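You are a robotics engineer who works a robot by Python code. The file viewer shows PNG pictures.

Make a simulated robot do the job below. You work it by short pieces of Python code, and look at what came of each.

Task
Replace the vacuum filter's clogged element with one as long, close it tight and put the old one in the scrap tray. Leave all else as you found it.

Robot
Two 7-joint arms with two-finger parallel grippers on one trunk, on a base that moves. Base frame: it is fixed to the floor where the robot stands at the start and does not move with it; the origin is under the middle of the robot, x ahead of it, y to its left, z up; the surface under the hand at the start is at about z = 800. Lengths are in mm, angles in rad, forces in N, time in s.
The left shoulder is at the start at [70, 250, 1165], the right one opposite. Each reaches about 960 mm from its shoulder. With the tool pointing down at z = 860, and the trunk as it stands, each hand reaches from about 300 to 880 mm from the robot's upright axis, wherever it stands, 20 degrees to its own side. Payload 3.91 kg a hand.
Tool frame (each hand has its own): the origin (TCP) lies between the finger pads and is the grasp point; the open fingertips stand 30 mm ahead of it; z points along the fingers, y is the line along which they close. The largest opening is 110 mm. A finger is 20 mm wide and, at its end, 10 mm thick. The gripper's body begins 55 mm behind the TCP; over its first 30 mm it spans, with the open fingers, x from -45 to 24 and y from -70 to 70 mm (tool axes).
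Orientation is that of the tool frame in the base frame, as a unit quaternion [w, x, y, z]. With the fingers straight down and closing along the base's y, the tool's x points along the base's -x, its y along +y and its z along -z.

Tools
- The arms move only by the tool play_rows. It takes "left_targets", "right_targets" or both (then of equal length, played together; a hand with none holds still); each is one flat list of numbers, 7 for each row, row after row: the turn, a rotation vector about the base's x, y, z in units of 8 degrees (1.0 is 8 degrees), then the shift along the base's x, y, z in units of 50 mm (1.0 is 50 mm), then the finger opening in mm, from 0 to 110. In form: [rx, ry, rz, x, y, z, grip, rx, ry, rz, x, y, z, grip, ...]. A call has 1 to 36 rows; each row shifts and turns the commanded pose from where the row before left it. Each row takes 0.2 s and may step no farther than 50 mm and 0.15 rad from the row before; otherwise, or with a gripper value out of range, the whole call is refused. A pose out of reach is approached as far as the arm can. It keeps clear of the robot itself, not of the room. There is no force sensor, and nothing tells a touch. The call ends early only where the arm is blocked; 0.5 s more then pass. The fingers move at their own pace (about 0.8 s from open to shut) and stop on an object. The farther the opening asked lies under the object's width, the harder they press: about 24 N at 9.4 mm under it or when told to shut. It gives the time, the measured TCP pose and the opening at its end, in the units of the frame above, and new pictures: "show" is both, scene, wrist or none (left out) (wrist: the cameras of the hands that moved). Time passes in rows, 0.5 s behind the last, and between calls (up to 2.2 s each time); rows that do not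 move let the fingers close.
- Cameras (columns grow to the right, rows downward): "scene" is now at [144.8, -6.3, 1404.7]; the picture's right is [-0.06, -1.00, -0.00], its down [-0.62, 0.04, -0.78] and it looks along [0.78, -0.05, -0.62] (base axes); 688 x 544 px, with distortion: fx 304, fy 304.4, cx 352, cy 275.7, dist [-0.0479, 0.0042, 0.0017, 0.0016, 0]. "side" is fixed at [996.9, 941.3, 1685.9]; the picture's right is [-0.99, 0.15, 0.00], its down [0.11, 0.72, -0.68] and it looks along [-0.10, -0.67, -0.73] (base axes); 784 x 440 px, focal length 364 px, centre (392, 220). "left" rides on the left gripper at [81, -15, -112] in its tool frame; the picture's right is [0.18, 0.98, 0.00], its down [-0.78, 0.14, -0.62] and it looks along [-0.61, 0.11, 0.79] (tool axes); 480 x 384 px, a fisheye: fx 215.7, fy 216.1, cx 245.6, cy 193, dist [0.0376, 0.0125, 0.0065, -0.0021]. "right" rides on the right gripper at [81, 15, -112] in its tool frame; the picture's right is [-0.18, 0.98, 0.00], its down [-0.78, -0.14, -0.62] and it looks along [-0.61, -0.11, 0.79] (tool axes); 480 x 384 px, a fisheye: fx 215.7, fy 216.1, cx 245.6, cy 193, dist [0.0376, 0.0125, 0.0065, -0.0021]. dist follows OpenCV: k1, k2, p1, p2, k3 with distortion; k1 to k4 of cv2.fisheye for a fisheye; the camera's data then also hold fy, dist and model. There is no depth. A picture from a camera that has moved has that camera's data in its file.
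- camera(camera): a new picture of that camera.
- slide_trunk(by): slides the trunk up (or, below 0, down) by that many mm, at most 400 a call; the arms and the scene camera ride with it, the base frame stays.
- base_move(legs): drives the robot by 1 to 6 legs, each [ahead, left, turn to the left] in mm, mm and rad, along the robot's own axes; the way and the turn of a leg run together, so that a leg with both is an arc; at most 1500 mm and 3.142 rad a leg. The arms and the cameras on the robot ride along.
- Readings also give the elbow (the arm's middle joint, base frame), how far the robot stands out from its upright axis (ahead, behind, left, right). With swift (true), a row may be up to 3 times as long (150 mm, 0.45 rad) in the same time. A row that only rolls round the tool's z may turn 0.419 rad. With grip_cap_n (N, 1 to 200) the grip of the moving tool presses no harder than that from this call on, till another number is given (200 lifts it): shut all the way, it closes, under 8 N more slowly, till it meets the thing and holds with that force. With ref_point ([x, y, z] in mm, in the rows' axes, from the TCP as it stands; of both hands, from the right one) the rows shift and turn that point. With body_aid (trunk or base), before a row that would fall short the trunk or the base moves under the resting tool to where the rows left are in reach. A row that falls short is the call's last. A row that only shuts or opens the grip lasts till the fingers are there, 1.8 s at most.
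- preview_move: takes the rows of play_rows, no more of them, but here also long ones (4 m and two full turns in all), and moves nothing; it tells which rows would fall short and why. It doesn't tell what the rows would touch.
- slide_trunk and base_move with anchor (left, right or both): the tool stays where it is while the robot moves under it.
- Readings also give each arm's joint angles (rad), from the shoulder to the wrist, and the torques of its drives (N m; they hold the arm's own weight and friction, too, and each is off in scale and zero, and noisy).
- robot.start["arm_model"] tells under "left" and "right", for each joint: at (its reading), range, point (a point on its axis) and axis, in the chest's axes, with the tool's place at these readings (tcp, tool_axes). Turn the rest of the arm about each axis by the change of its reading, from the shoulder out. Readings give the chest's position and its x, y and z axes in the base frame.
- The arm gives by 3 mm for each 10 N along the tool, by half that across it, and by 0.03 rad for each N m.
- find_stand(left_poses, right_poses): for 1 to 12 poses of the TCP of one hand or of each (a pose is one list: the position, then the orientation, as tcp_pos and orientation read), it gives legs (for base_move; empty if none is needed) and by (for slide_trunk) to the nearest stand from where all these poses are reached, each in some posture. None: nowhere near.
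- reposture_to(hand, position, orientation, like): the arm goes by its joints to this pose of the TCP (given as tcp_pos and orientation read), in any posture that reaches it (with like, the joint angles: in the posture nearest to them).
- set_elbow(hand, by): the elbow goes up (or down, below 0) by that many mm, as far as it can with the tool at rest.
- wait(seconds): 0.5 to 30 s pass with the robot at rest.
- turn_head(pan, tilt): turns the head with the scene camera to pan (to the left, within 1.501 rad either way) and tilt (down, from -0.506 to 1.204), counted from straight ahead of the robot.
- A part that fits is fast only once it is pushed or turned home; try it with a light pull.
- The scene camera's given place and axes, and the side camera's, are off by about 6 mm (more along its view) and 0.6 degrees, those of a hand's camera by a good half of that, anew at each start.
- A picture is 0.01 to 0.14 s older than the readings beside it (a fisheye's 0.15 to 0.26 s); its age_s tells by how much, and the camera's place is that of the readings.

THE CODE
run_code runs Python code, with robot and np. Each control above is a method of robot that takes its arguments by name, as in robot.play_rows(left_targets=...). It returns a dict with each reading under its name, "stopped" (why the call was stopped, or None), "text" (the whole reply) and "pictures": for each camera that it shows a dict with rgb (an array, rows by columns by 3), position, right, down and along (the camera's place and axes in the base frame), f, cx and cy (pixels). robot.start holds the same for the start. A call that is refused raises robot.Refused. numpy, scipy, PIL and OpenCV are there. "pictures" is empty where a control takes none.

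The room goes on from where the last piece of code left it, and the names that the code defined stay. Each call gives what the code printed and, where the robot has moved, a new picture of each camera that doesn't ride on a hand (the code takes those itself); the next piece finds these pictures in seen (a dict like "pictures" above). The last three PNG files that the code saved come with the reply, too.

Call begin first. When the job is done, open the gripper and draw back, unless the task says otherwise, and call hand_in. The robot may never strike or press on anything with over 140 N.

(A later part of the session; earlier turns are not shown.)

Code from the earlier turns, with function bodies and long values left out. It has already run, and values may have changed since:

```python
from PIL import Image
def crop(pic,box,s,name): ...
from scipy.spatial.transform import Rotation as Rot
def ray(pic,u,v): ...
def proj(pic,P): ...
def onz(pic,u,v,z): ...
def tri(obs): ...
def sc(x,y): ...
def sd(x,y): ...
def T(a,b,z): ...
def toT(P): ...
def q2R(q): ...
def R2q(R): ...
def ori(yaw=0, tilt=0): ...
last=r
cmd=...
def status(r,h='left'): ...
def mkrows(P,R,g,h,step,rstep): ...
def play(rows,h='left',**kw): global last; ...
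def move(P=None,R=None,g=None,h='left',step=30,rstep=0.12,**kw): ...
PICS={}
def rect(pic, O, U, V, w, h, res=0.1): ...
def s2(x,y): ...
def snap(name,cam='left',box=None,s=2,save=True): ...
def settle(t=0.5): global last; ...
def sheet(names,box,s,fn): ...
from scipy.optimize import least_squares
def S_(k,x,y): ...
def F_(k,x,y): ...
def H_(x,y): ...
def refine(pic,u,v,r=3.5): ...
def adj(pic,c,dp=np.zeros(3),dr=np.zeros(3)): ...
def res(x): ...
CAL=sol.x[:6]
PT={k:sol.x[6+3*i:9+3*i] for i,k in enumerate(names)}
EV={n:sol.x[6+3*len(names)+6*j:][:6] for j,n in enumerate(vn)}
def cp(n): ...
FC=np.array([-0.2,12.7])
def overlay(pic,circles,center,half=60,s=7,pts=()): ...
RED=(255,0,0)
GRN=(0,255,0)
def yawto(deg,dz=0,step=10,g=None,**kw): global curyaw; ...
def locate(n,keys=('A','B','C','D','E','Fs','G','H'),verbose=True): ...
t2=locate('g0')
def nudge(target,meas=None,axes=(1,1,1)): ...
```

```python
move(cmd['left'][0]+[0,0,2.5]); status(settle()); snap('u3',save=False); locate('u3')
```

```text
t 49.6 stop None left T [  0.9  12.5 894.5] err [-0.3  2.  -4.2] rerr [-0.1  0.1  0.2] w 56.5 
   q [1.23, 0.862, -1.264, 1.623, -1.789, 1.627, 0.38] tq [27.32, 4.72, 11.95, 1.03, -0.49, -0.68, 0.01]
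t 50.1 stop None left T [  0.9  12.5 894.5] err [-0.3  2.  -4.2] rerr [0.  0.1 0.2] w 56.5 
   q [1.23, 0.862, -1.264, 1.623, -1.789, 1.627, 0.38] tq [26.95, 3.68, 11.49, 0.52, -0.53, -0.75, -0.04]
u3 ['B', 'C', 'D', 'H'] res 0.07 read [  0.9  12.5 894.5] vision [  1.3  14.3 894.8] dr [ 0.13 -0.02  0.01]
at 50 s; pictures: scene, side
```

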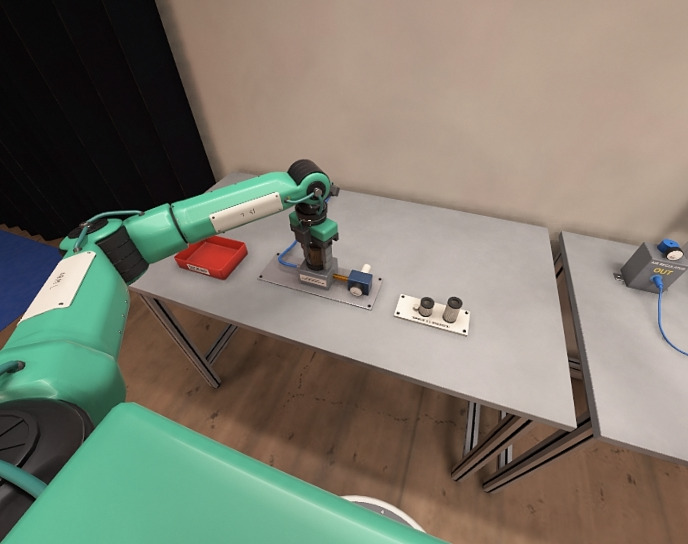

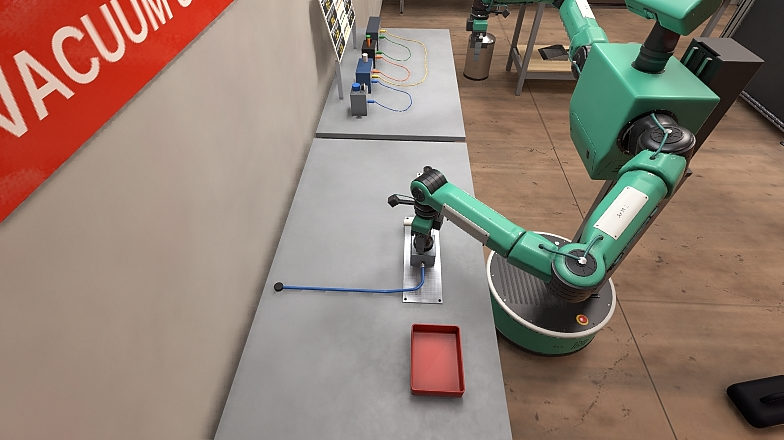

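```python
for y in (190,220,250,280):
    yawto(y,dz=0.0,step=6)
settle();snap('u4'); locate('u4')
```

```text
t 51.5 stop None left T [  1.1  12.4 894.7] err [-0.2  1.8 -4. ] rerr [0.1 0.5 0.1] w 56.6 
   q [1.208, 0.855, -1.229, 1.62, -1.799, 1.648, 0.895] tq [27.06, 5.19, 11.49, 0.67, -0.42, -0.53, -0.01]
t 53.0 stop None left T [  1.   12.2 894.8] err [-0.3  1.7 -3.9] rerr [0.1 0.3 0.1] w 56.6 
   q [1.18, 0.852, -1.19, 1.623, -1.819, 1.662, 1.417] tq [25.67, 6.64, 11.15, 0.7, -0.71, -0.18, -0.04]
t 54.3 stop None left T [  1.1  12.2 895. ] err [-0.2  1.6 -3.7] rerr [-0.1  0.1  0.3] w 56.6 
   q [1.159, 0.846, -1.164, 1.623, -1.834, 1.67, 1.939] tq [26.21, 6.49, 11.1, 0.79, -0.75, -0.04, -0.05]
t 55.7 stop None left T [ -0.6  11.3 896.3] err [-2.   1.1 -2.4] rerr [-0.3  0.  -0.3] w 56.6 
   q [1.131, 0.838, -1.122, 1.623, -1.854, 1.689, 2.449] tq [25.77, 5.85, 11.29, 0.64, -0.63, -0.2, -0.02]
few {}
at 56 s; pictures: scene, side, u4.png
```

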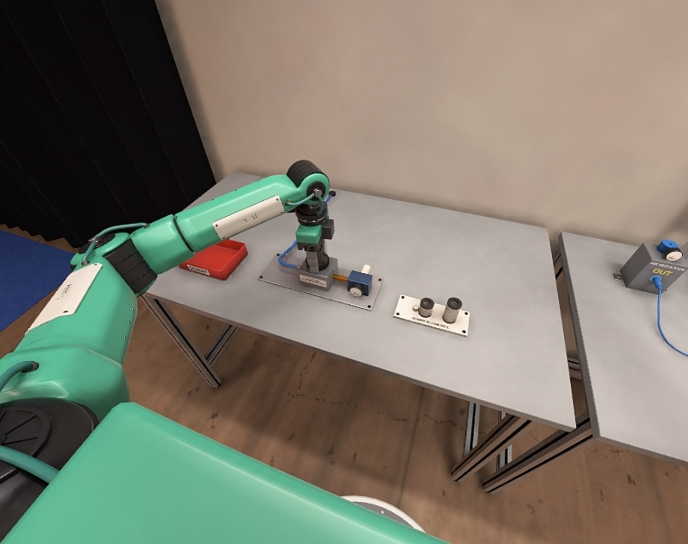

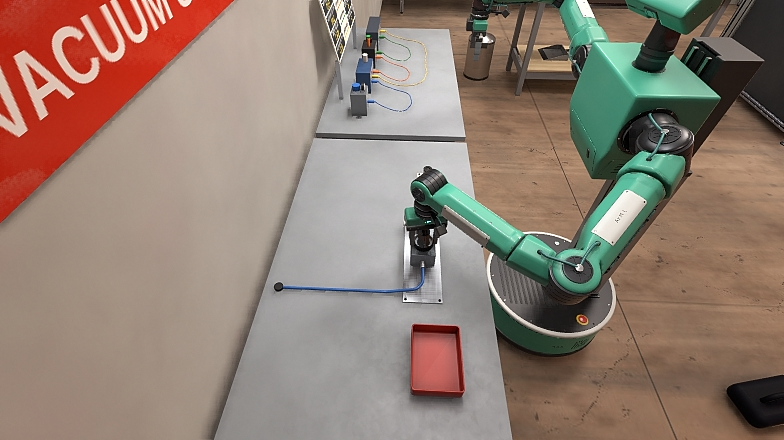

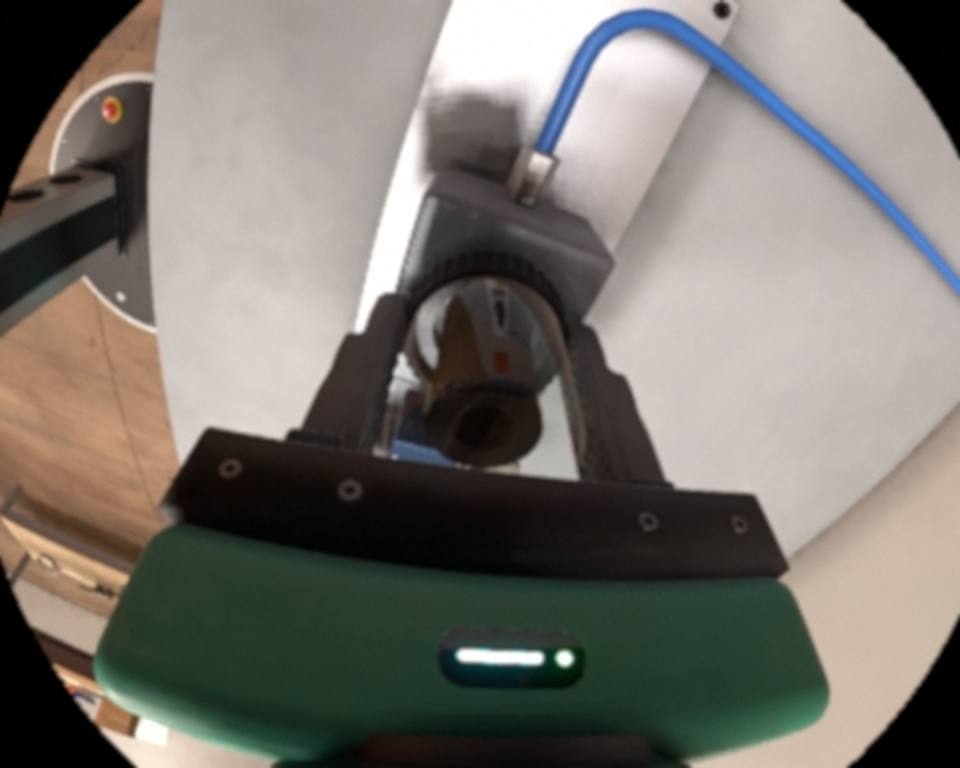

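```python
move(cmd['left'][0]+[0,0,-1.5]); move(g=80)
yawto(-20,step=20); status(settle())
snap('u5',save=False); t2=locate('u5')
nudge(T(0.0,11.6,896.5),t2)
move(g=0); status(settle()); snap('u6',save=False); locate('u6')
move(cmd['left'][0]+[0,0,2])
for y in (10,40,70,100,130,160):
    yawto(y,dz=0.25,step=6)
settle();snap('u7'); locate('u7')
```

```text
t 56.4 stop None left T [ -0.6  11.3 896.3] err [-2.   1.1 -0.9] rerr [-0.2  0.   0. ] w 56.6 
   q [1.131, 0.838, -1.121, 1.621, -1.854, 1.689, 2.452] tq [24.2, 5.77, 10.5, 0.68, -0.65, -0.37, -0.11]
t 57.0 stop None left T [  1.2  12.5 896.4] err [-0.   1.9 -0.8] rerr [-0.2  0.   0. ] w 79.5 
   q [1.133, 0.836, -1.121, 1.62, -1.854, 1.691, 2.45] tq [24.64, 5.39, 9.25, 1.91, 0.09, 0.08, -0.09]
t 60.6 stop None left T [  1.1  12.7 896.2] err [-0.1  2.1 -1. ] rerr [ 0.2  0.2 -0.3] w 79.5 
   q [1.326, 0.876, -1.408, 1.618, -1.73, 1.553, -2.759] tq [24.66, 3.97, 9.87, 1.35, 0.16, 0.13, -0.08]
t 61.1 stop None left T [  1.   12.8 896.3] err [-0.2  2.2 -0.9] rerr [ 0.1  0.1 -0.2] w 79.5 
   q [1.326, 0.876, -1.408, 1.62, -1.73, 1.553, -2.758] tq [23.54, 3.83, 9.36, 0.5, 0.09, 0.02, -0.07]
u5 ['A', 'B', 'C', 'D', 'Fs', 'H'] res 0.61 read [  1.   12.8 896.3] vision [ -0.   11.5 896.6] dr [-0.07 -0.   -0.02]
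t 61.3 stop None left T [  1.   12.8 896.2] err [-0.3  2.1 -1. ] rerr [ 0.1  0.1 -0.2] w 79.5 
   q [1.326, 0.876, -1.408, 1.62, -1.73, 1.553, -2.756] tq [23.97, 3.63, 9.55, 0.54, 0.03, 0.05, -0.02]
t 61.8 stop None left T [  1.   12.8 896.2] err [-0.3  2.1 -1. ] rerr [ 0.1  0.1 -0.2] w 79.5 
   q [1.326, 0.876, -1.408, 1.62, -1.73, 1.553, -2.756] tq [24.32, 3.86, 9.76, 0.67, 0.02, 0.03, -0.13]
t 62.9 stop None left T [  0.6  10.7 896.9] err [-1.1  0.2 -0.3] rerr [ 0.2  0.2 -0.2] w 56.8 
   q [1.325, 0.873, -1.408, 1.616, -1.73, 1.553, -2.756] tq [25.03, 3.91, 10.14, -0.74, -0.33, -0.08, -0.17]
t 63.4 stop None left T [  0.6  10.7 896.9] err [-1.1  0.2 -0.3] rerr [ 0.2  0.2 -0.2] w 56.8 
   q [1.325, 0.873, -1.408, 1.616, -1.73, 1.553, -2.756] tq [24.68, 4.17, 10.09, -0.37, -0.47, -0.17, -0.14]
u6 ['A', 'B', 'C', 'D', 'Fs', 'H'] res 0.28 read [  0.6  10.7 896.9] vision [  0.4  10.6 896.5] dr [-0.02  0.    0.1 ]
t 63.8 stop None left T [  0.6  10.7 896.9] err [-1.1  0.2 -2.3] rerr [ 0.2  0.2 -0.2] w 56.8 
   q [1.326, 0.873, -1.408, 1.616, -1.73, 1.555, -2.756] tq [27.49, 5.16, 11.35, 0.12, -0.47, -0.02, -0.14]
t 65.3 stop None left T [  1.   11.4 895. ] err [-0.5  0.8 -4.4] rerr [ 0.   0.2 -0. ] w 56.8 
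   q [1.307, 0.873, -1.381, 1.62, -1.742, 1.566, -2.229] tq [27.4, 2.48, 12.38, 1.69, 0.08, -0.45, -0.04]
t 66.6 stop None left T [  0.9  11.9 895.2] err [-0.5  1.3 -4.5] rerr [0.  0.4 0.1] w 56.3 
   q [1.286, 0.871, -1.351, 1.618, -1.751, 1.58, -1.71] tq [29.23, 3.97, 13.52, 0.39, -0.32, -0.32, -0.06]
t 67.9 stop None left T [ -0.   12.2 895.5] err [-1.4  1.8 -4.4] rerr [-0.   0.3  0.3] w 56.3 
   q [1.286, 0.873, -1.347, 1.621, -1.749, 1.581, -1.185] tq [29.68, 3.44, 14.04, 0.68, -0.4, -0.59, -0.09]
t 69.2 stop None left T [ -0.6  12.3 895.7] err [-1.9  2.  -4.5] rerr [-0.2  0.2  0.2] w 56.3 
   q [1.265, 0.873, -1.318, 1.625, -1.761, 1.593, -0.663] tq [31.39, 3.72, 15.24, 1.01, -0.58, -0.56, -0.04]
t 70.5 stop None left T [ -1.1  11.8 897.1] err [-2.5  1.6 -3.3] rerr [-0.   0.2  0.1] w 56.3 
   q [1.244, 0.869, -1.286, 1.628, -1.777, 1.611, -0.141] tq [30.36, 3.3, 14.71, 1.17, -0.34, -0.6, -0.1]
t 71.8 stop None left T [ -1.2  11.3 897.3] err [-2.7  1.1 -3.4] rerr [0.3 0.3 0.2] w 56.3 
   q [1.223, 0.859, -1.255, 1.623, -1.792, 1.634, 0.382] tq [31.65, 3.65, 15.11, 1.09, -0.94, -1.42, -0.12]
u7 ['B', 'C', 'D', 'H'] res 0.16 read [ -1.2  11.3 897.3] vision [ -1.   12.7 897.9] dr [ 0.2 -0.  -0. ]
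at 72 s; pictures: scene, side, u7.png
```

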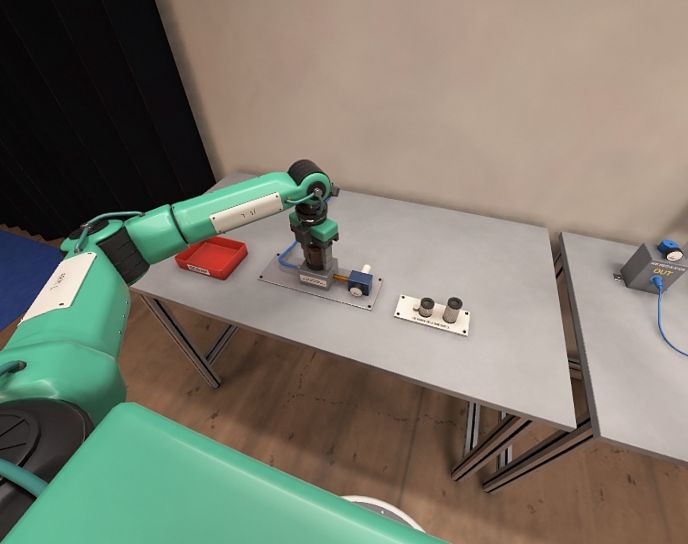

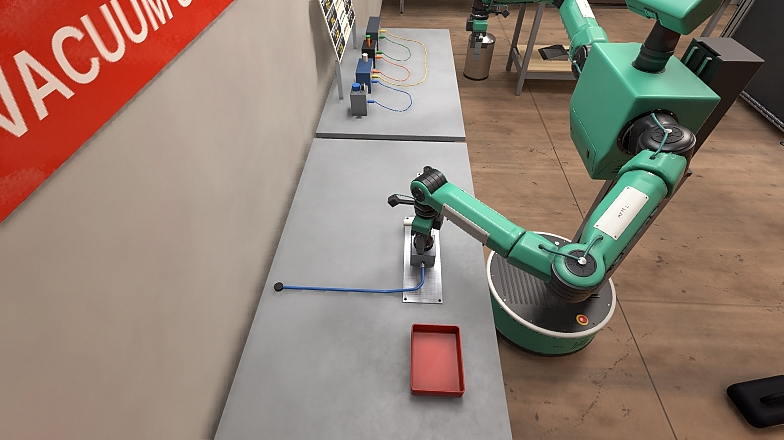

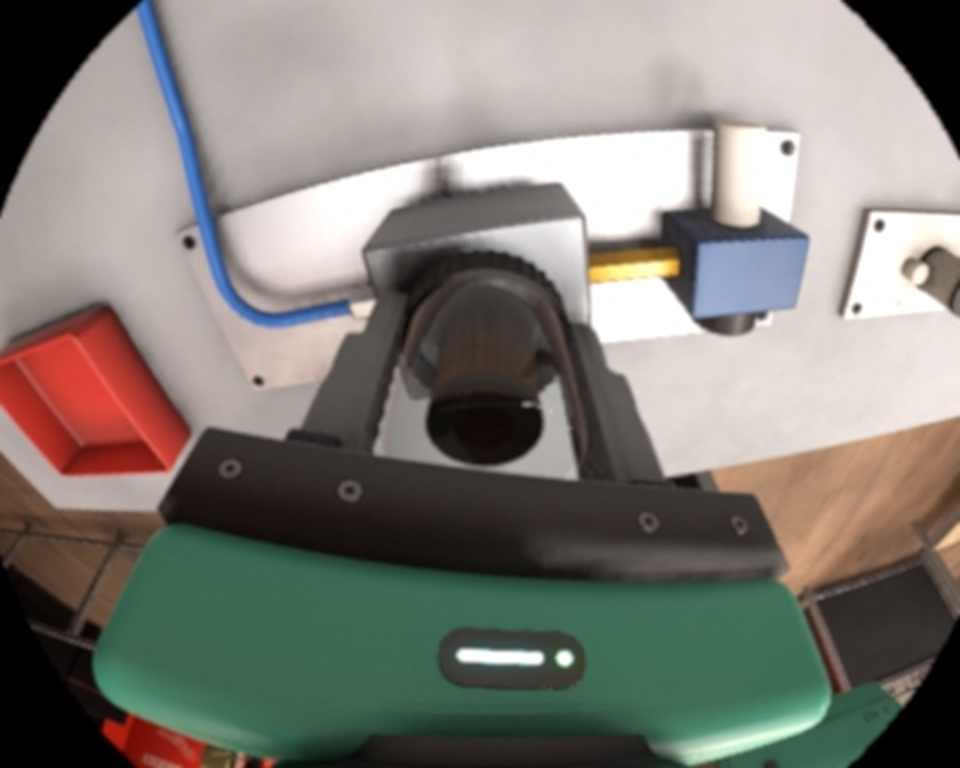

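```python
move(cmd['left'][0]+[0,0,-0.7])
for y in (190,220,250,280):
    yawto(y,dz=0.1,step=6)
status(settle());snap('u8')
```

```text
t 72.5 stop None left T [ -1.2  11.3 897.3] err [-2.7  1.1 -2.7] rerr [0.3 0.3 0.4] w 56.3 
   q [1.223, 0.859, -1.255, 1.623, -1.792, 1.634, 0.384] tq [32.34, 3.16, 14.8, 1.12, -0.87, -1.32, -0.04]
t 73.9 stop None left T [ -0.4  11.2 897. ] err [-2.   0.9 -3.1] rerr [0.  0.2 0.2] w 56.3 
   q [1.201, 0.857, -1.229, 1.623, -1.805, 1.639, 0.901] tq [30.37, 4.44, 14.14, 0.9, -1.1, -0.93, -0.12]
t 75.2 stop None left T [ -0.2  10.8 897.1] err [-1.9  0.4 -3.1] rerr [-0.1  0.2  0.1] w 56.3 
   q [1.175, 0.85, -1.19, 1.623, -1.822, 1.656, 1.417] tq [28.91, 4.94, 13.68, 0.48, -1.11, -0.96, -0.13]
t 76.6 stop None left T [  0.1  10.4 897. ] err [-1.6 -0.  -3.3] rerr [-0.2  0.1 -0.1] w 56.3 
   q [1.147, 0.845, -1.148, 1.627, -1.841, 1.674, 1.934] tq [29.57, 6.56, 13.06, 1.89, -0.68, -0.43, -0.03]
t 78.0 stop None left T [  0.7  10.3 897.2] err [-1.1 -0.2 -3.2] rerr [-0.2  0.   0.2] w 56.3 
   q [1.141, 0.841, -1.136, 1.627, -1.847, 1.682, 2.459] tq [30.42, 6.19, 13.52, 1.27, -0.74, -0.17, -0.03]
t 78.5 stop None left T [  0.7  10.3 897.2] err [-1.1 -0.2 -3.2] rerr [-0.2  0.   0.2] w 56.4 
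   q [1.141, 0.841, -1.136, 1.627, -1.847, 1.684, 2.461] tq [30.03, 6.58, 13.45, 1.62, -0.59, -0.19, -0.08]
at 78 s; pictures: scene, side, u8.png
```

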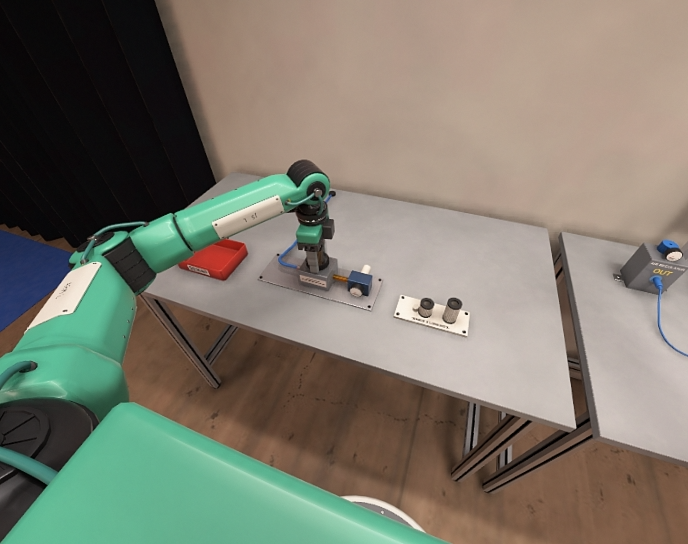

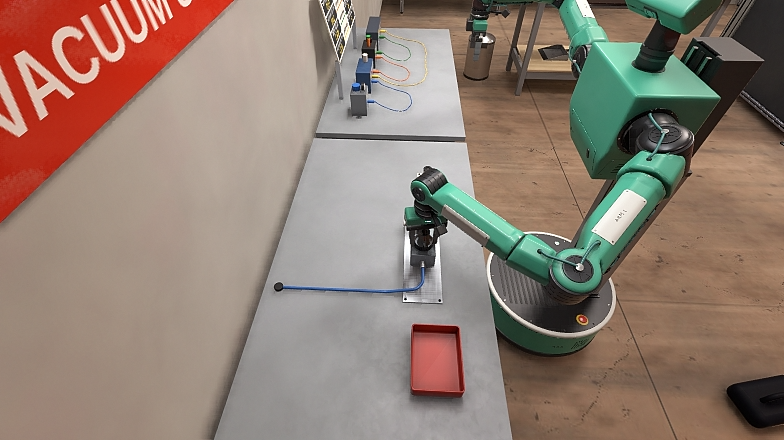

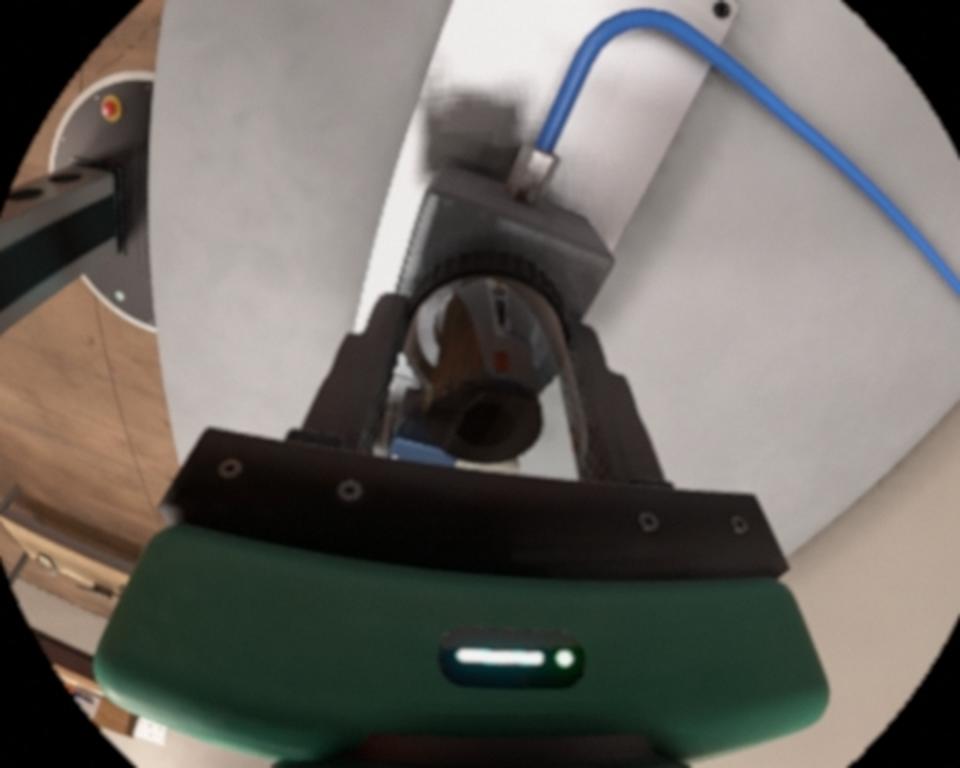

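```python
move(cmd['left'][0]+[0,0,-2.5]); move(g=80)
yawto(-20,step=20); settle()
snap('u9',save=False); t2=locate('u9')
move(g=0); status(settle()); snap('u10',save=False); locate('u10')
move(cmd['left'][0]+[0,0,2.2])
for y in range(10,281,30):
    r=yawto(y,dz=0.17,step=6)
    if r['left_joint torques'][0]<25.5: break
status(settle());snap('u11'); locate('u11')
```

```text
t 78.9 stop None left T [  0.7  10.3 897.2] err [-1.1 -0.2 -0.7] rerr [-0.2  0.   0.2] w 56.4 
   q [1.141, 0.84, -1.136, 1.623, -1.848, 1.682, 2.459] tq [26.93, 5.86, 11.53, 0.95, -0.63, -0.34, -0.08]
t 79.6 stop None left T [  1.   12.  896.8] err [-0.4  1.4 -1.1] rerr [-0.2  0.   0.2] w 80.1 
   q [1.143, 0.84, -1.134, 1.621, -1.848, 1.684, 2.457] tq [23.44, 6.26, 8.69, 2.0, 0.1, 0.02, -0.19]
t 83.0 stop None left T [  0.3  12.2 896.2] err [-1.1  1.7 -1.7] rerr [ 0.2 -0.2 -0.1] w 80.1 
   q [1.328, 0.878, -1.403, 1.623, -1.73, 1.557, -2.756] tq [24.42, 3.44, 9.46, 0.64, 0.11, 0.08, -0.09]
u9 ['A', 'B', 'C', 'D', 'Fs', 'H'] res 0.47 read [  0.3  12.  896.2] vision [  0.1  12.4 896.6] dr [ 0.02 -0.07  0.04]
t 84.4 stop None left T [  0.1  12.  897.8] err [-1.3  1.5 -0.1] rerr [0.1 0.1 0. ] w 56.2 
   q [1.328, 0.876, -1.403, 1.621, -1.728, 1.559, -2.752] tq [25.19, 4.19, 10.34, -0.44, -0.47, -0.02, -0.13]
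t 84.9 stop None left T [  0.1  12.  897.8] err [-1.3  1.5 -0.1] rerr [0.1 0.1 0. ] w 56.2 
   q [1.328, 0.876, -1.403, 1.621, -1.728, 1.559, -2.752] tq [25.07, 4.46, 10.26, -0.78, -0.48, 0.0, -0.11]
u10 ['A', 'B', 'C', 'D', 'Fs', 'H'] res 0.79 read [  0.1  12.  897.8] vision [  0.   12.  897.8] dr [ 0.01 -0.03 -0.07]
t 85.4 stop None left T [  0.1  12.  897.8] err [-1.3  1.5 -2.3] rerr [0.1 0.1 0. ] w 56.2 
   q [1.328, 0.876, -1.403, 1.623, -1.728, 1.559, -2.752] tq [27.59, 5.22, 11.53, 0.57, -0.48, 0.11, -0.05]
t 86.9 stop None left T [  0.2  12.2 898. ] err [-1.2  1.7 -2.2] rerr [ 0.   0.1 -0.3] w 56.2 
   q [1.312, 0.874, -1.388, 1.621, -1.737, 1.562, -2.234] tq [27.4, 4.53, 12.43, -0.79, -0.42, 0.05, -0.05]
t 88.3 stop None left T [  0.   12.4 898.2] err [-1.3  1.9 -2.2] rerr [ 0.1  0.1 -0.1] w 56.2 
   q [1.293, 0.873, -1.36, 1.623, -1.747, 1.576, -1.712] tq [27.34, 4.81, 11.88, 0.52, -0.06, 0.4, -0.07]
t 89.6 stop None left T [ -0.3  11.9 897.4] err [-1.7  1.5 -3.2] rerr [-0.   0.3  0.1] w 56.2 
   q [1.272, 0.871, -1.328, 1.62, -1.759, 1.59, -1.187] tq [27.7, 5.47, 12.76, -0.07, -0.63, -0.1, -0.09]
t 91.1 stop None left T [ -0.5  11.9 897.6] err [-1.9  1.6 -3.1] rerr [-0.2  0.2  0.3] w 56.2 
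   q [1.271, 0.871, -1.325, 1.621, -1.759, 1.592, -0.663] tq [27.19, 4.4, 12.61, 0.42, -0.59, -0.73, -0.06]
t 92.4 stop None left T [  0.6  11.  898.7] err [-1.   0.5 -2.2] rerr [0.1 0.1 0.1] w 56.2 
   q [1.251, 0.864, -1.293, 1.621, -1.775, 1.611, -0.14] tq [25.27, 5.19, 9.71, 0.81, -0.32, 0.03, -0.13]
t 92.9 stop None left T [  0.6  11.  898.7] err [-1.   0.5 -2.2] rerr [0.2 0.  0.1] w 56.2 
   q [1.253, 0.864, -1.295, 1.621, -1.775, 1.611, -0.141] tq [24.81, 5.31, 9.58, 0.07, -0.36, 0.08, -0.15]
u11 ['A', 'D', 'Fs'] res 0.2 read [  0.6  11.  898.7] vision [  1.2  11.3 898.6] dr [ 0.06 -0.04 -0.02]
at 93 s; pictures: scene, side, u11.png
```

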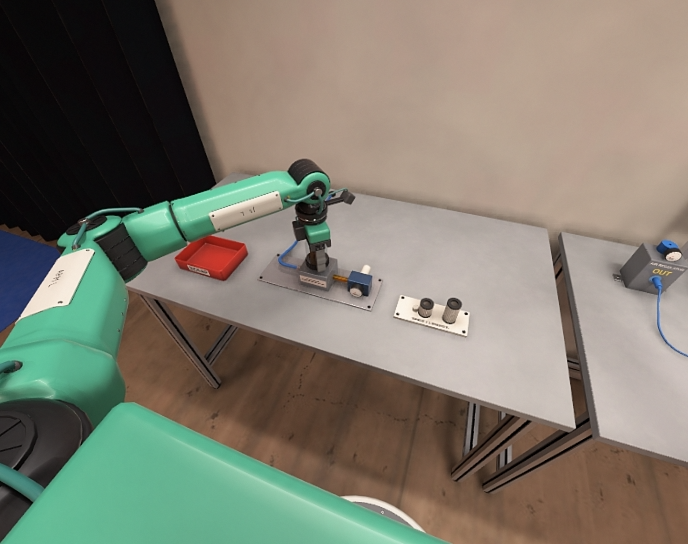

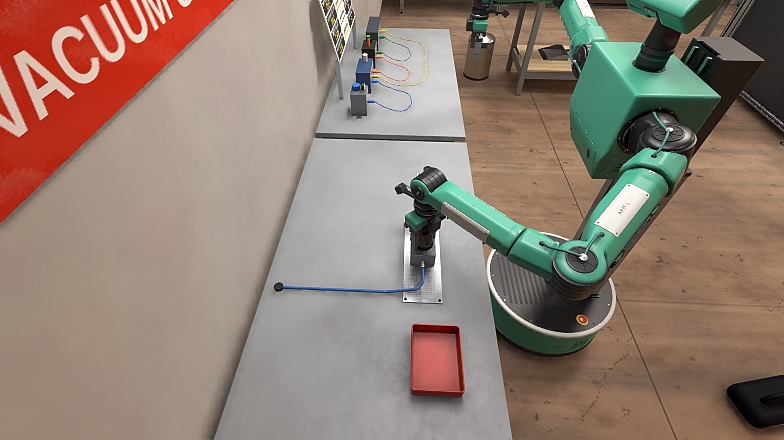

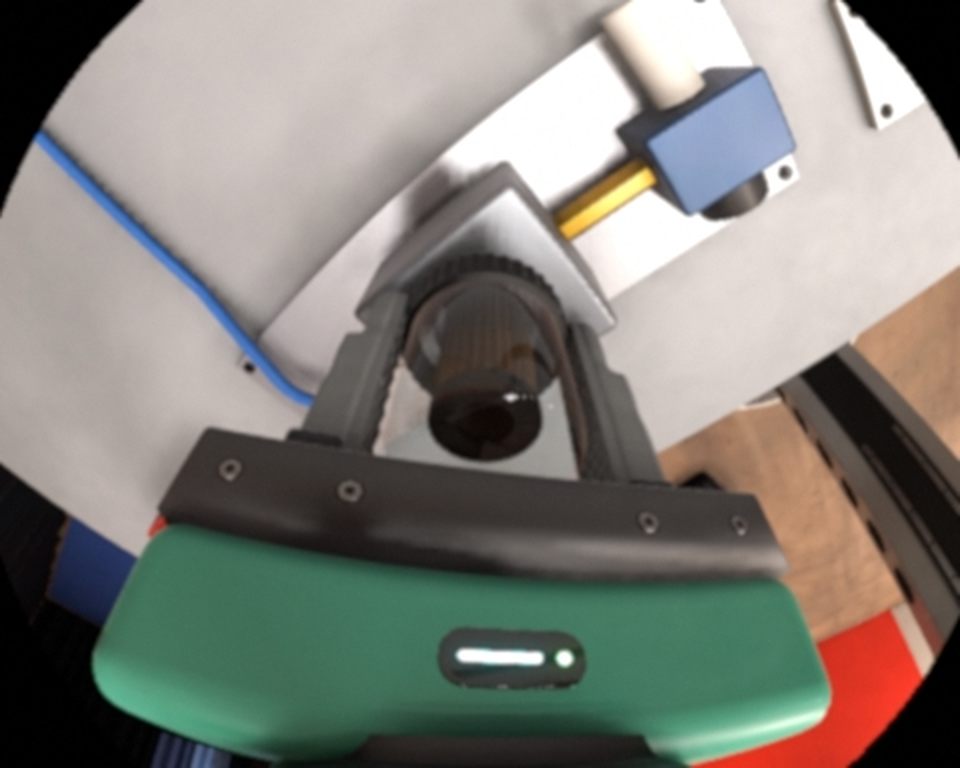

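```python
P_free=cmd['left'][0].copy(); print(toT(P_free))
r=move(cmd['left'][0]+[0,0,3])
if r['left_joint torques'][0]<27:
    r=move(cmd['left'][0]+[0,0,9],step=3); settle(); snap('v0',save=False); locate('v0')
    if r['left_joint torques'][0]<27:
        move(cmd['left'][0]+[0,0,70],step=7)
status(settle());snap('v1'); locate('v1')
snap('sc1','scene',(270,190,370,300),8)
```

```text
[  1.7  10.8 900.9]
t 93.3 stop None left T [  0.3  10.8 902.4] err [-1.4  0.3 -1.5] rerr [0.3 0.1 0.1] w 56.2 
   q [1.257, 0.866, -1.293, 1.625, -1.773, 1.616, -0.14] tq [24.29, 4.4, 9.76, 1.25, 0.13, 0.12, -0.1]
t 94.2 stop None left T [  1.4  11.5 912.4] err [-0.1  0.8 -0.5] rerr [0.3 0.1 0.1] w 56.2 
   q [1.269, 0.866, -1.286, 1.627, -1.766, 1.632, -0.138] tq [24.55, 4.67, 9.81, 0.85, 0.13, 0.02, -0.06]
v0 ['A', 'D', 'Fs'] res 0.17 read [  1.4  11.6 912.2] vision [  1.2  12.2 912.8] dr [ 0.11 -0.02  0.11]
t 97.1 stop None left T [  0.4  11.9 980.7] err [-1.   1.4 -2.2] rerr [0.3 0.1 0.1] w 56.2 
   q [1.361, 0.867, -1.241, 1.642, -1.698, 1.749, -0.126] tq [24.67, 2.94, 10.02, 0.25, 0.09, 0.03, -0.1]
t 97.6 stop None left T [  0.5  11.9 980.5] err [-0.9  1.4 -2.4] rerr [0.3 0.1 0.1] w 56.2 
   q [1.361, 0.867, -1.241, 1.642, -1.698, 1.749, -0.126] tq [23.84, 2.99, 10.03, 0.72, 0.1, 0.02, -0.06]
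v1 ['A', 'D', 'Fs'] res 0.11 read [  0.5  11.9 980.5] vision [  1.9  13.1 980.3] dr [ 0.13 -0.12  0.12]
at 98 s; pictures: scene, side, v1.png, sc1.png
```

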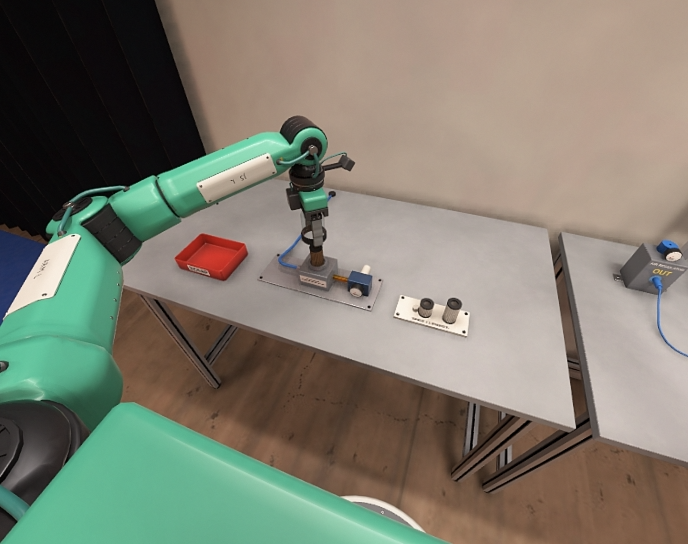

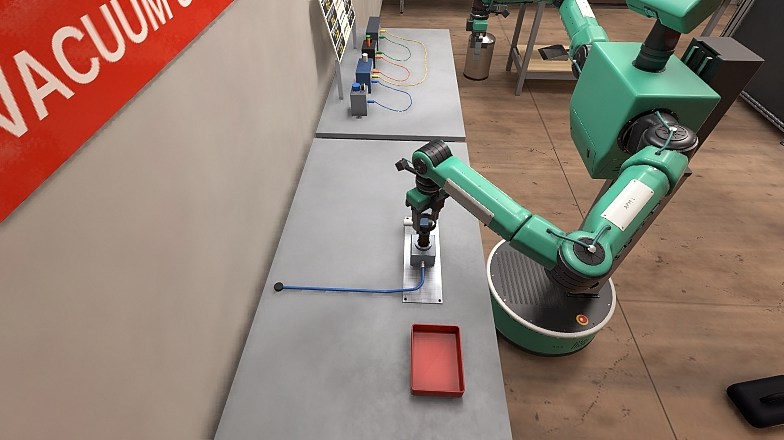

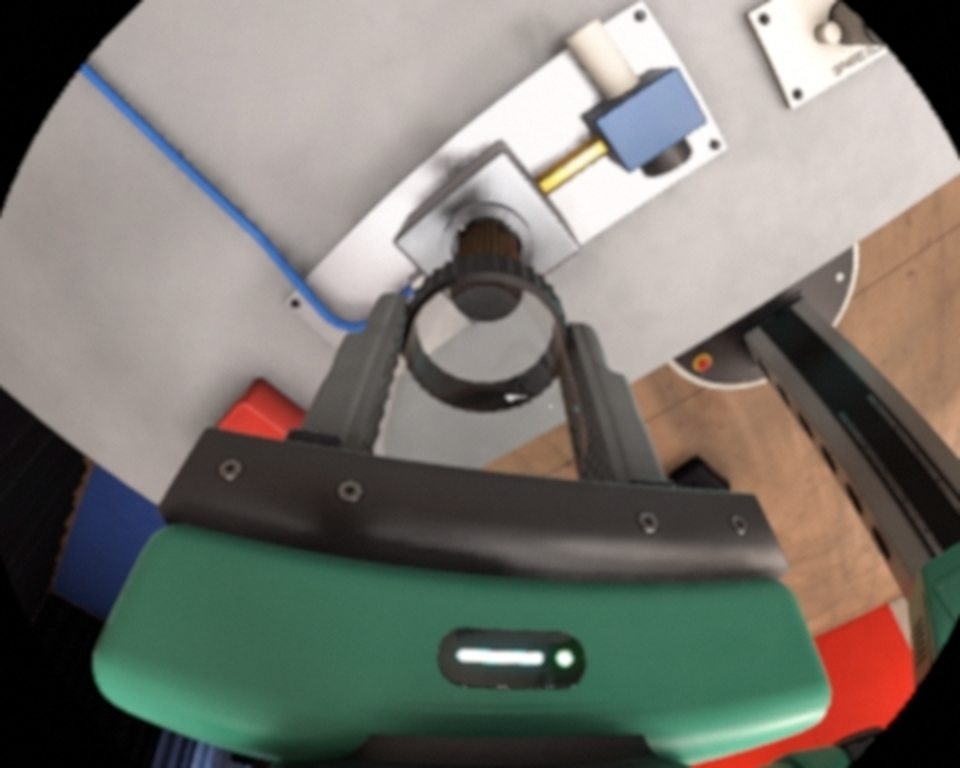

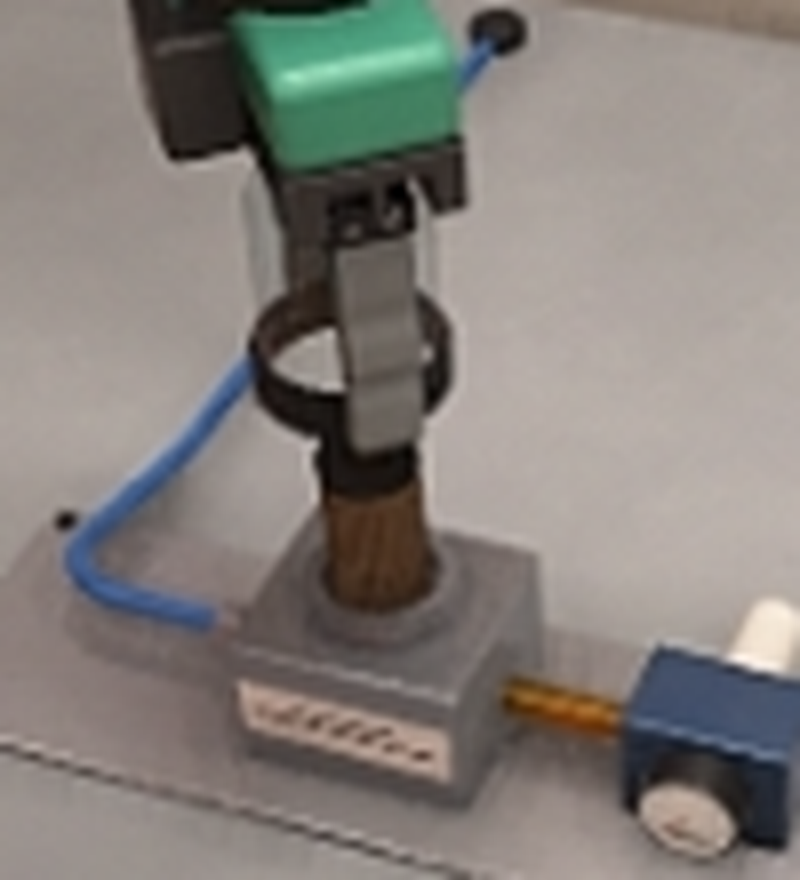

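```python
BW=np.array([115,-205.])
move(T(*BW,980),step=25)
move(T(*BW,850),step=20); status(settle())
for z in (843,840,838,836,834.5,833):
    r=move(T(*BW,z))
    if r['left_joint torques'][0]<24.5 and z<840: break
status(settle()); snap('w0'); locate('w0')
```

```text
t 100.1 stop None left T [ 115.1 -203.9  978.1] err [ 0.3  1.1 -1.9] rerr [0.3 0.1 0.1] w 56.2 
   q [1.457, 0.269, -1.311, 1.065, -1.784, 1.717, -0.099] tq [31.21, 0.3, 8.74, 1.29, 0.15, -0.08, -0.08]
t 102.1 stop None left T [ 115.1 -204.3  847. ] err [ 0.2  0.7 -3. ] rerr [0.3 0.1 0.1] w 56.2 
   q [1.302, 0.251, -1.381, 1.002, -1.859, 1.531, -0.133] tq [30.73, 0.98, 8.16, 2.1, 0.03, -0.04, -0.1]
t 102.6 stop None left T [ 115.1 -203.9  846.8] err [ 0.3  1.1 -3.2] rerr [0.3 0.1 0.1] w 56.2 
   q [1.302, 0.251, -1.381, 1.002, -1.859, 1.531, -0.134] tq [32.07, 0.16, 8.32, 1.59, 0.08, -0.01, -0.08]
t 103.3 stop None left T [ 114.7 -203.7  839.3] err [ 0.   1.4 -3.7] rerr [0.3 0.1 0.1] w 56.2 
   q [1.293, 0.248, -1.384, 0.997, -1.862, 1.522, -0.134] tq [31.23, 1.01, 7.95, 2.3, -0.09, -0.08, -0.08]
t 103.7 stop None left T [ 114.5 -204.5  837.7] err [-0.4  0.6 -2.3] rerr [0.3 0.1 0.1] w 56.2 
   q [1.292, 0.248, -1.386, 0.995, -1.864, 1.518, -0.134] tq [31.17, 0.47, 7.9, 2.03, 0.0, -0.06, -0.09]
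t 104.2 stop None left T [ 112.5 -204.2  835.6] err [-2.3  1.3 -2.4] rerr [0.3 0.1 0.1] w 56.2 
   q [1.288, 0.25, -1.386, 0.997, -1.864, 1.515, -0.134] tq [31.71, 0.24, 7.94, 1.44, 0.0, -0.11, -0.16]
t 104.8 stop None left T [ 114.4 -204.9  834.3] err [-0.6  0.3 -1.7] rerr [0.3 0.1 0.1] w 56.2 
   q [1.286, 0.246, -1.388, 0.991, -1.866, 1.511, -0.138] tq [30.74, 0.68, 7.85, 2.5, -0.01, -0.05, -0.08]
t 105.2 stop None left T [ 114.  -204.8  834.2] err [-1.   0.4 -0.3] rerr [-0.1 -0.1  0. ] w 56.2 
   q [1.285, 0.25, -1.386, 0.997, -1.866, 1.508, -0.136] tq [28.29, 1.39, 6.64, 1.33, 0.07, 0.14, -0.14]
t 105.6 stop None left T [ 114.3 -204.8  834.1] err [-0.7  0.4  1.1] rerr [-0.1  0.1  0. ] w 56.2 
   q [1.285, 0.246, -1.386, 0.988, -1.864, 1.508, -0.141] tq [28.1, 0.4, 6.13, 0.63, -0.32, -0.3, -0.05]
t 106.1 stop None left T [ 114.4 -204.9  834.1] err [-0.6  0.3  1.1] rerr [-0.1  0.1  0. ] w 56.2 
   q [1.285, 0.246, -1.386, 0.988, -1.864, 1.508, -0.143] tq [27.88, 0.39, 6.19, 0.62, -0.26, -0.32, -0.06]
w0 ['E', 'G'] res 0.03 read [ 114.4 -204.9  834.1] vision [ 114.2 -203.7  833.6] dr [ 0.03 -0.03 -0.04]
at 106 s; pictures: scene, side, w0.png
```

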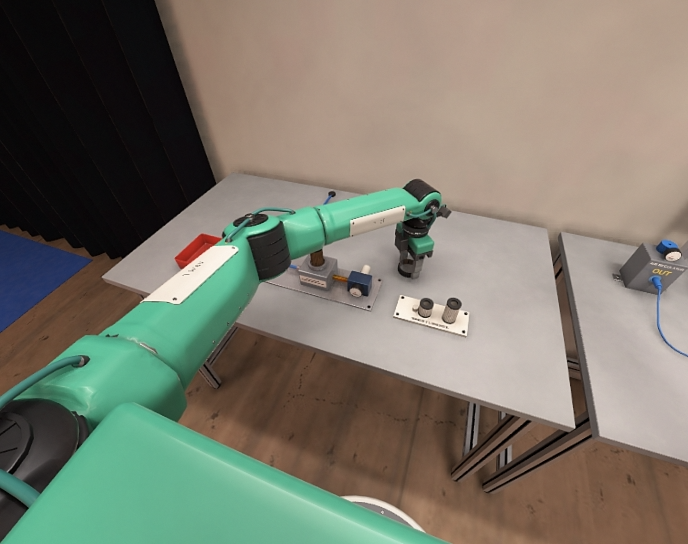

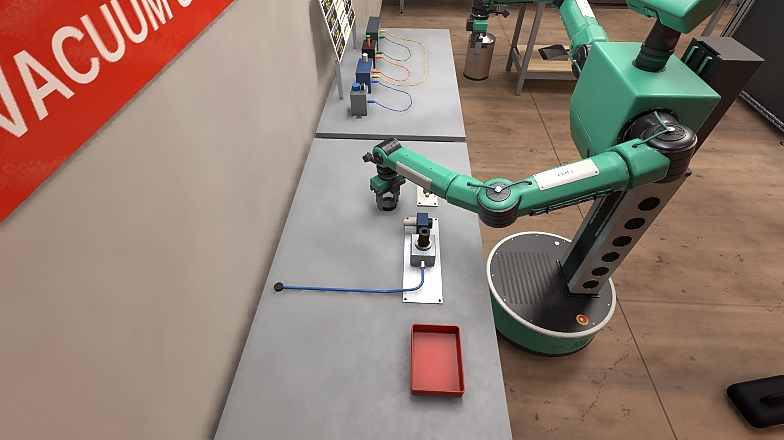

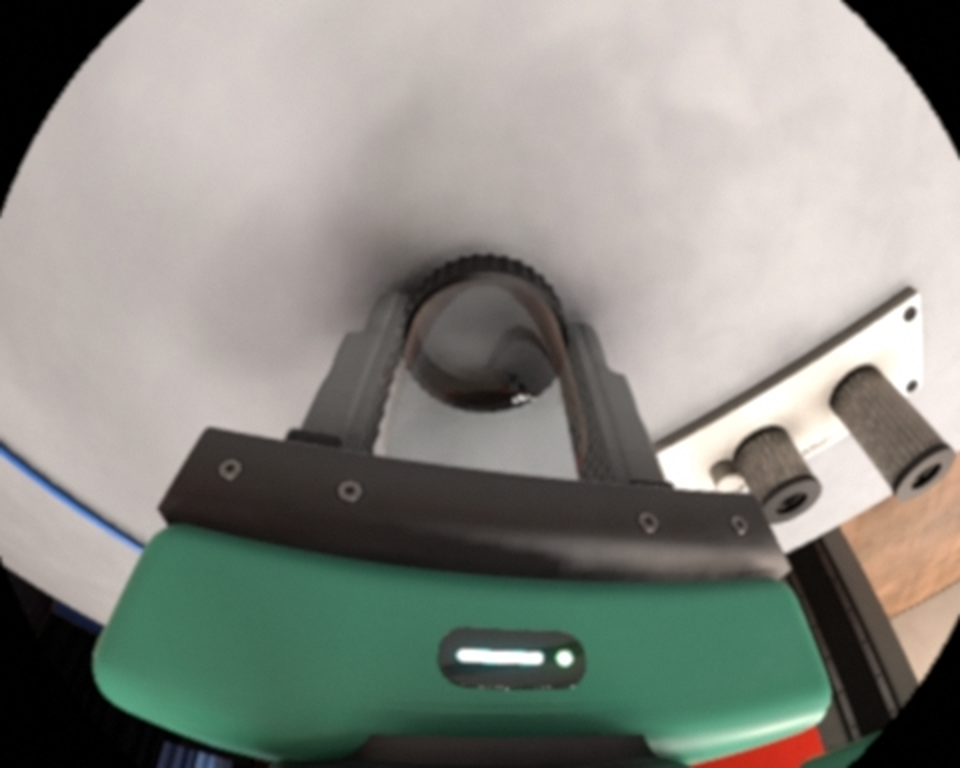

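```python
move(T(*BW,835)); move(g=85); status(settle()); P_bowl=cmd['left'][0].copy(); snap('w1',save=False)
move(T(*BW,985),step=20); settle(); snap('w2')
yawto(0,step=20)
move(T(-50,12,985),ori(0,20),g=85)
move(T(-60,12,930),ori(0,25),step=20); settle(); snap('x0'); locate('x0')
cs=[(*FC,917,15.5,GRN),(*FC,861,15.5,GRN),(*FC,861,24,RED),(*FC,869,24,RED)]
Image.fromarray(overlay(cp('x0'),cs,T(*FC,885),55,8)).save('a.png')
```

```text
t 106.4 stop None left T [ 114.4 -205.   834.1] err [-0.6  0.2 -0.9] rerr [-0.1  0.1  0. ] w 56.2 
   q [1.286, 0.246, -1.386, 0.988, -1.864, 1.508, -0.141] tq [29.12, -0.21, 6.22, 2.03, 0.15, -0.04, -0.1]
t 107.2 stop None left T [ 113.2 -203.7  832.2] err [-1.5  1.7 -2.8] rerr [0.1 0.1 0. ] w 85.5 
   q [1.285, 0.246, -1.388, 0.991, -1.866, 1.508, -0.138] tq [31.89, 1.24, 7.64, 2.2, 0.04, -0.02, -0.1]
t 107.7 stop None left T [ 113.4 -203.4  832.3] err [-1.3  1.9 -2.7] rerr [ 0.1 -0.1  0.1] w 85.5 
   q [1.285, 0.246, -1.388, 0.99, -1.866, 1.508, -0.138] tq [31.0, 0.75, 7.57, 2.12, 0.05, 0.0, -0.14]
t 109.7 stop None left T [ 114.8 -204.4  984.4] err [-0.1  0.7 -0.6] rerr [-0.1 -0.1  0.1] w 85.5 
   q [1.471, 0.272, -1.323, 1.07, -1.765, 1.714, -0.094] tq [31.66, 0.98, 8.51, 0.56, 0.04, -0.01, -0.13]
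t 112.1 stop None left T [ 114.5 -205.3  983.3] err [-0.6 -0.1 -1.7] rerr [-0.  -0.  -0.1] w 85.5 
   q [1.52, 0.279, -1.421, 1.065, -1.681, 1.663, -2.361] tq [31.98, 0.24, 8.74, 0.42, 0.19, -0.02, -0.1]
t 114.6 stop None left T [-51.6  10.6 982.4] err [-1.9 -1.1 -2.6] rerr [-0.2  0.1 -0.1] w 85.5 
   q [1.398, 1.087, -1.356, 2.033, -1.895, 1.449, -2.199] tq [19.39, 3.06, 9.27, -0.14, -0.09, -0.04, -0.12]
t 116.1 stop None left T [-61.1  12.  928.9] err [-1.1  0.2 -1.1] rerr [-0.1  0.3  0. ] w 85.5 
   q [1.286, 1.129, -1.4, 2.098, -2.084, 1.309, -2.128] tq [18.62, 4.34, 9.69, 0.09, -0.22, -0.22, -0.17]
x0 ['A', 'B', 'D', 'Fs', 'H'] res 0.11 read [-61.1  11.9 929. ] vision [-60.8  11.7 929.3] dr [ 0.01 -0.02  0.03]
at 117 s; pictures: scene, side, w2.png, x0.png, a.png
```

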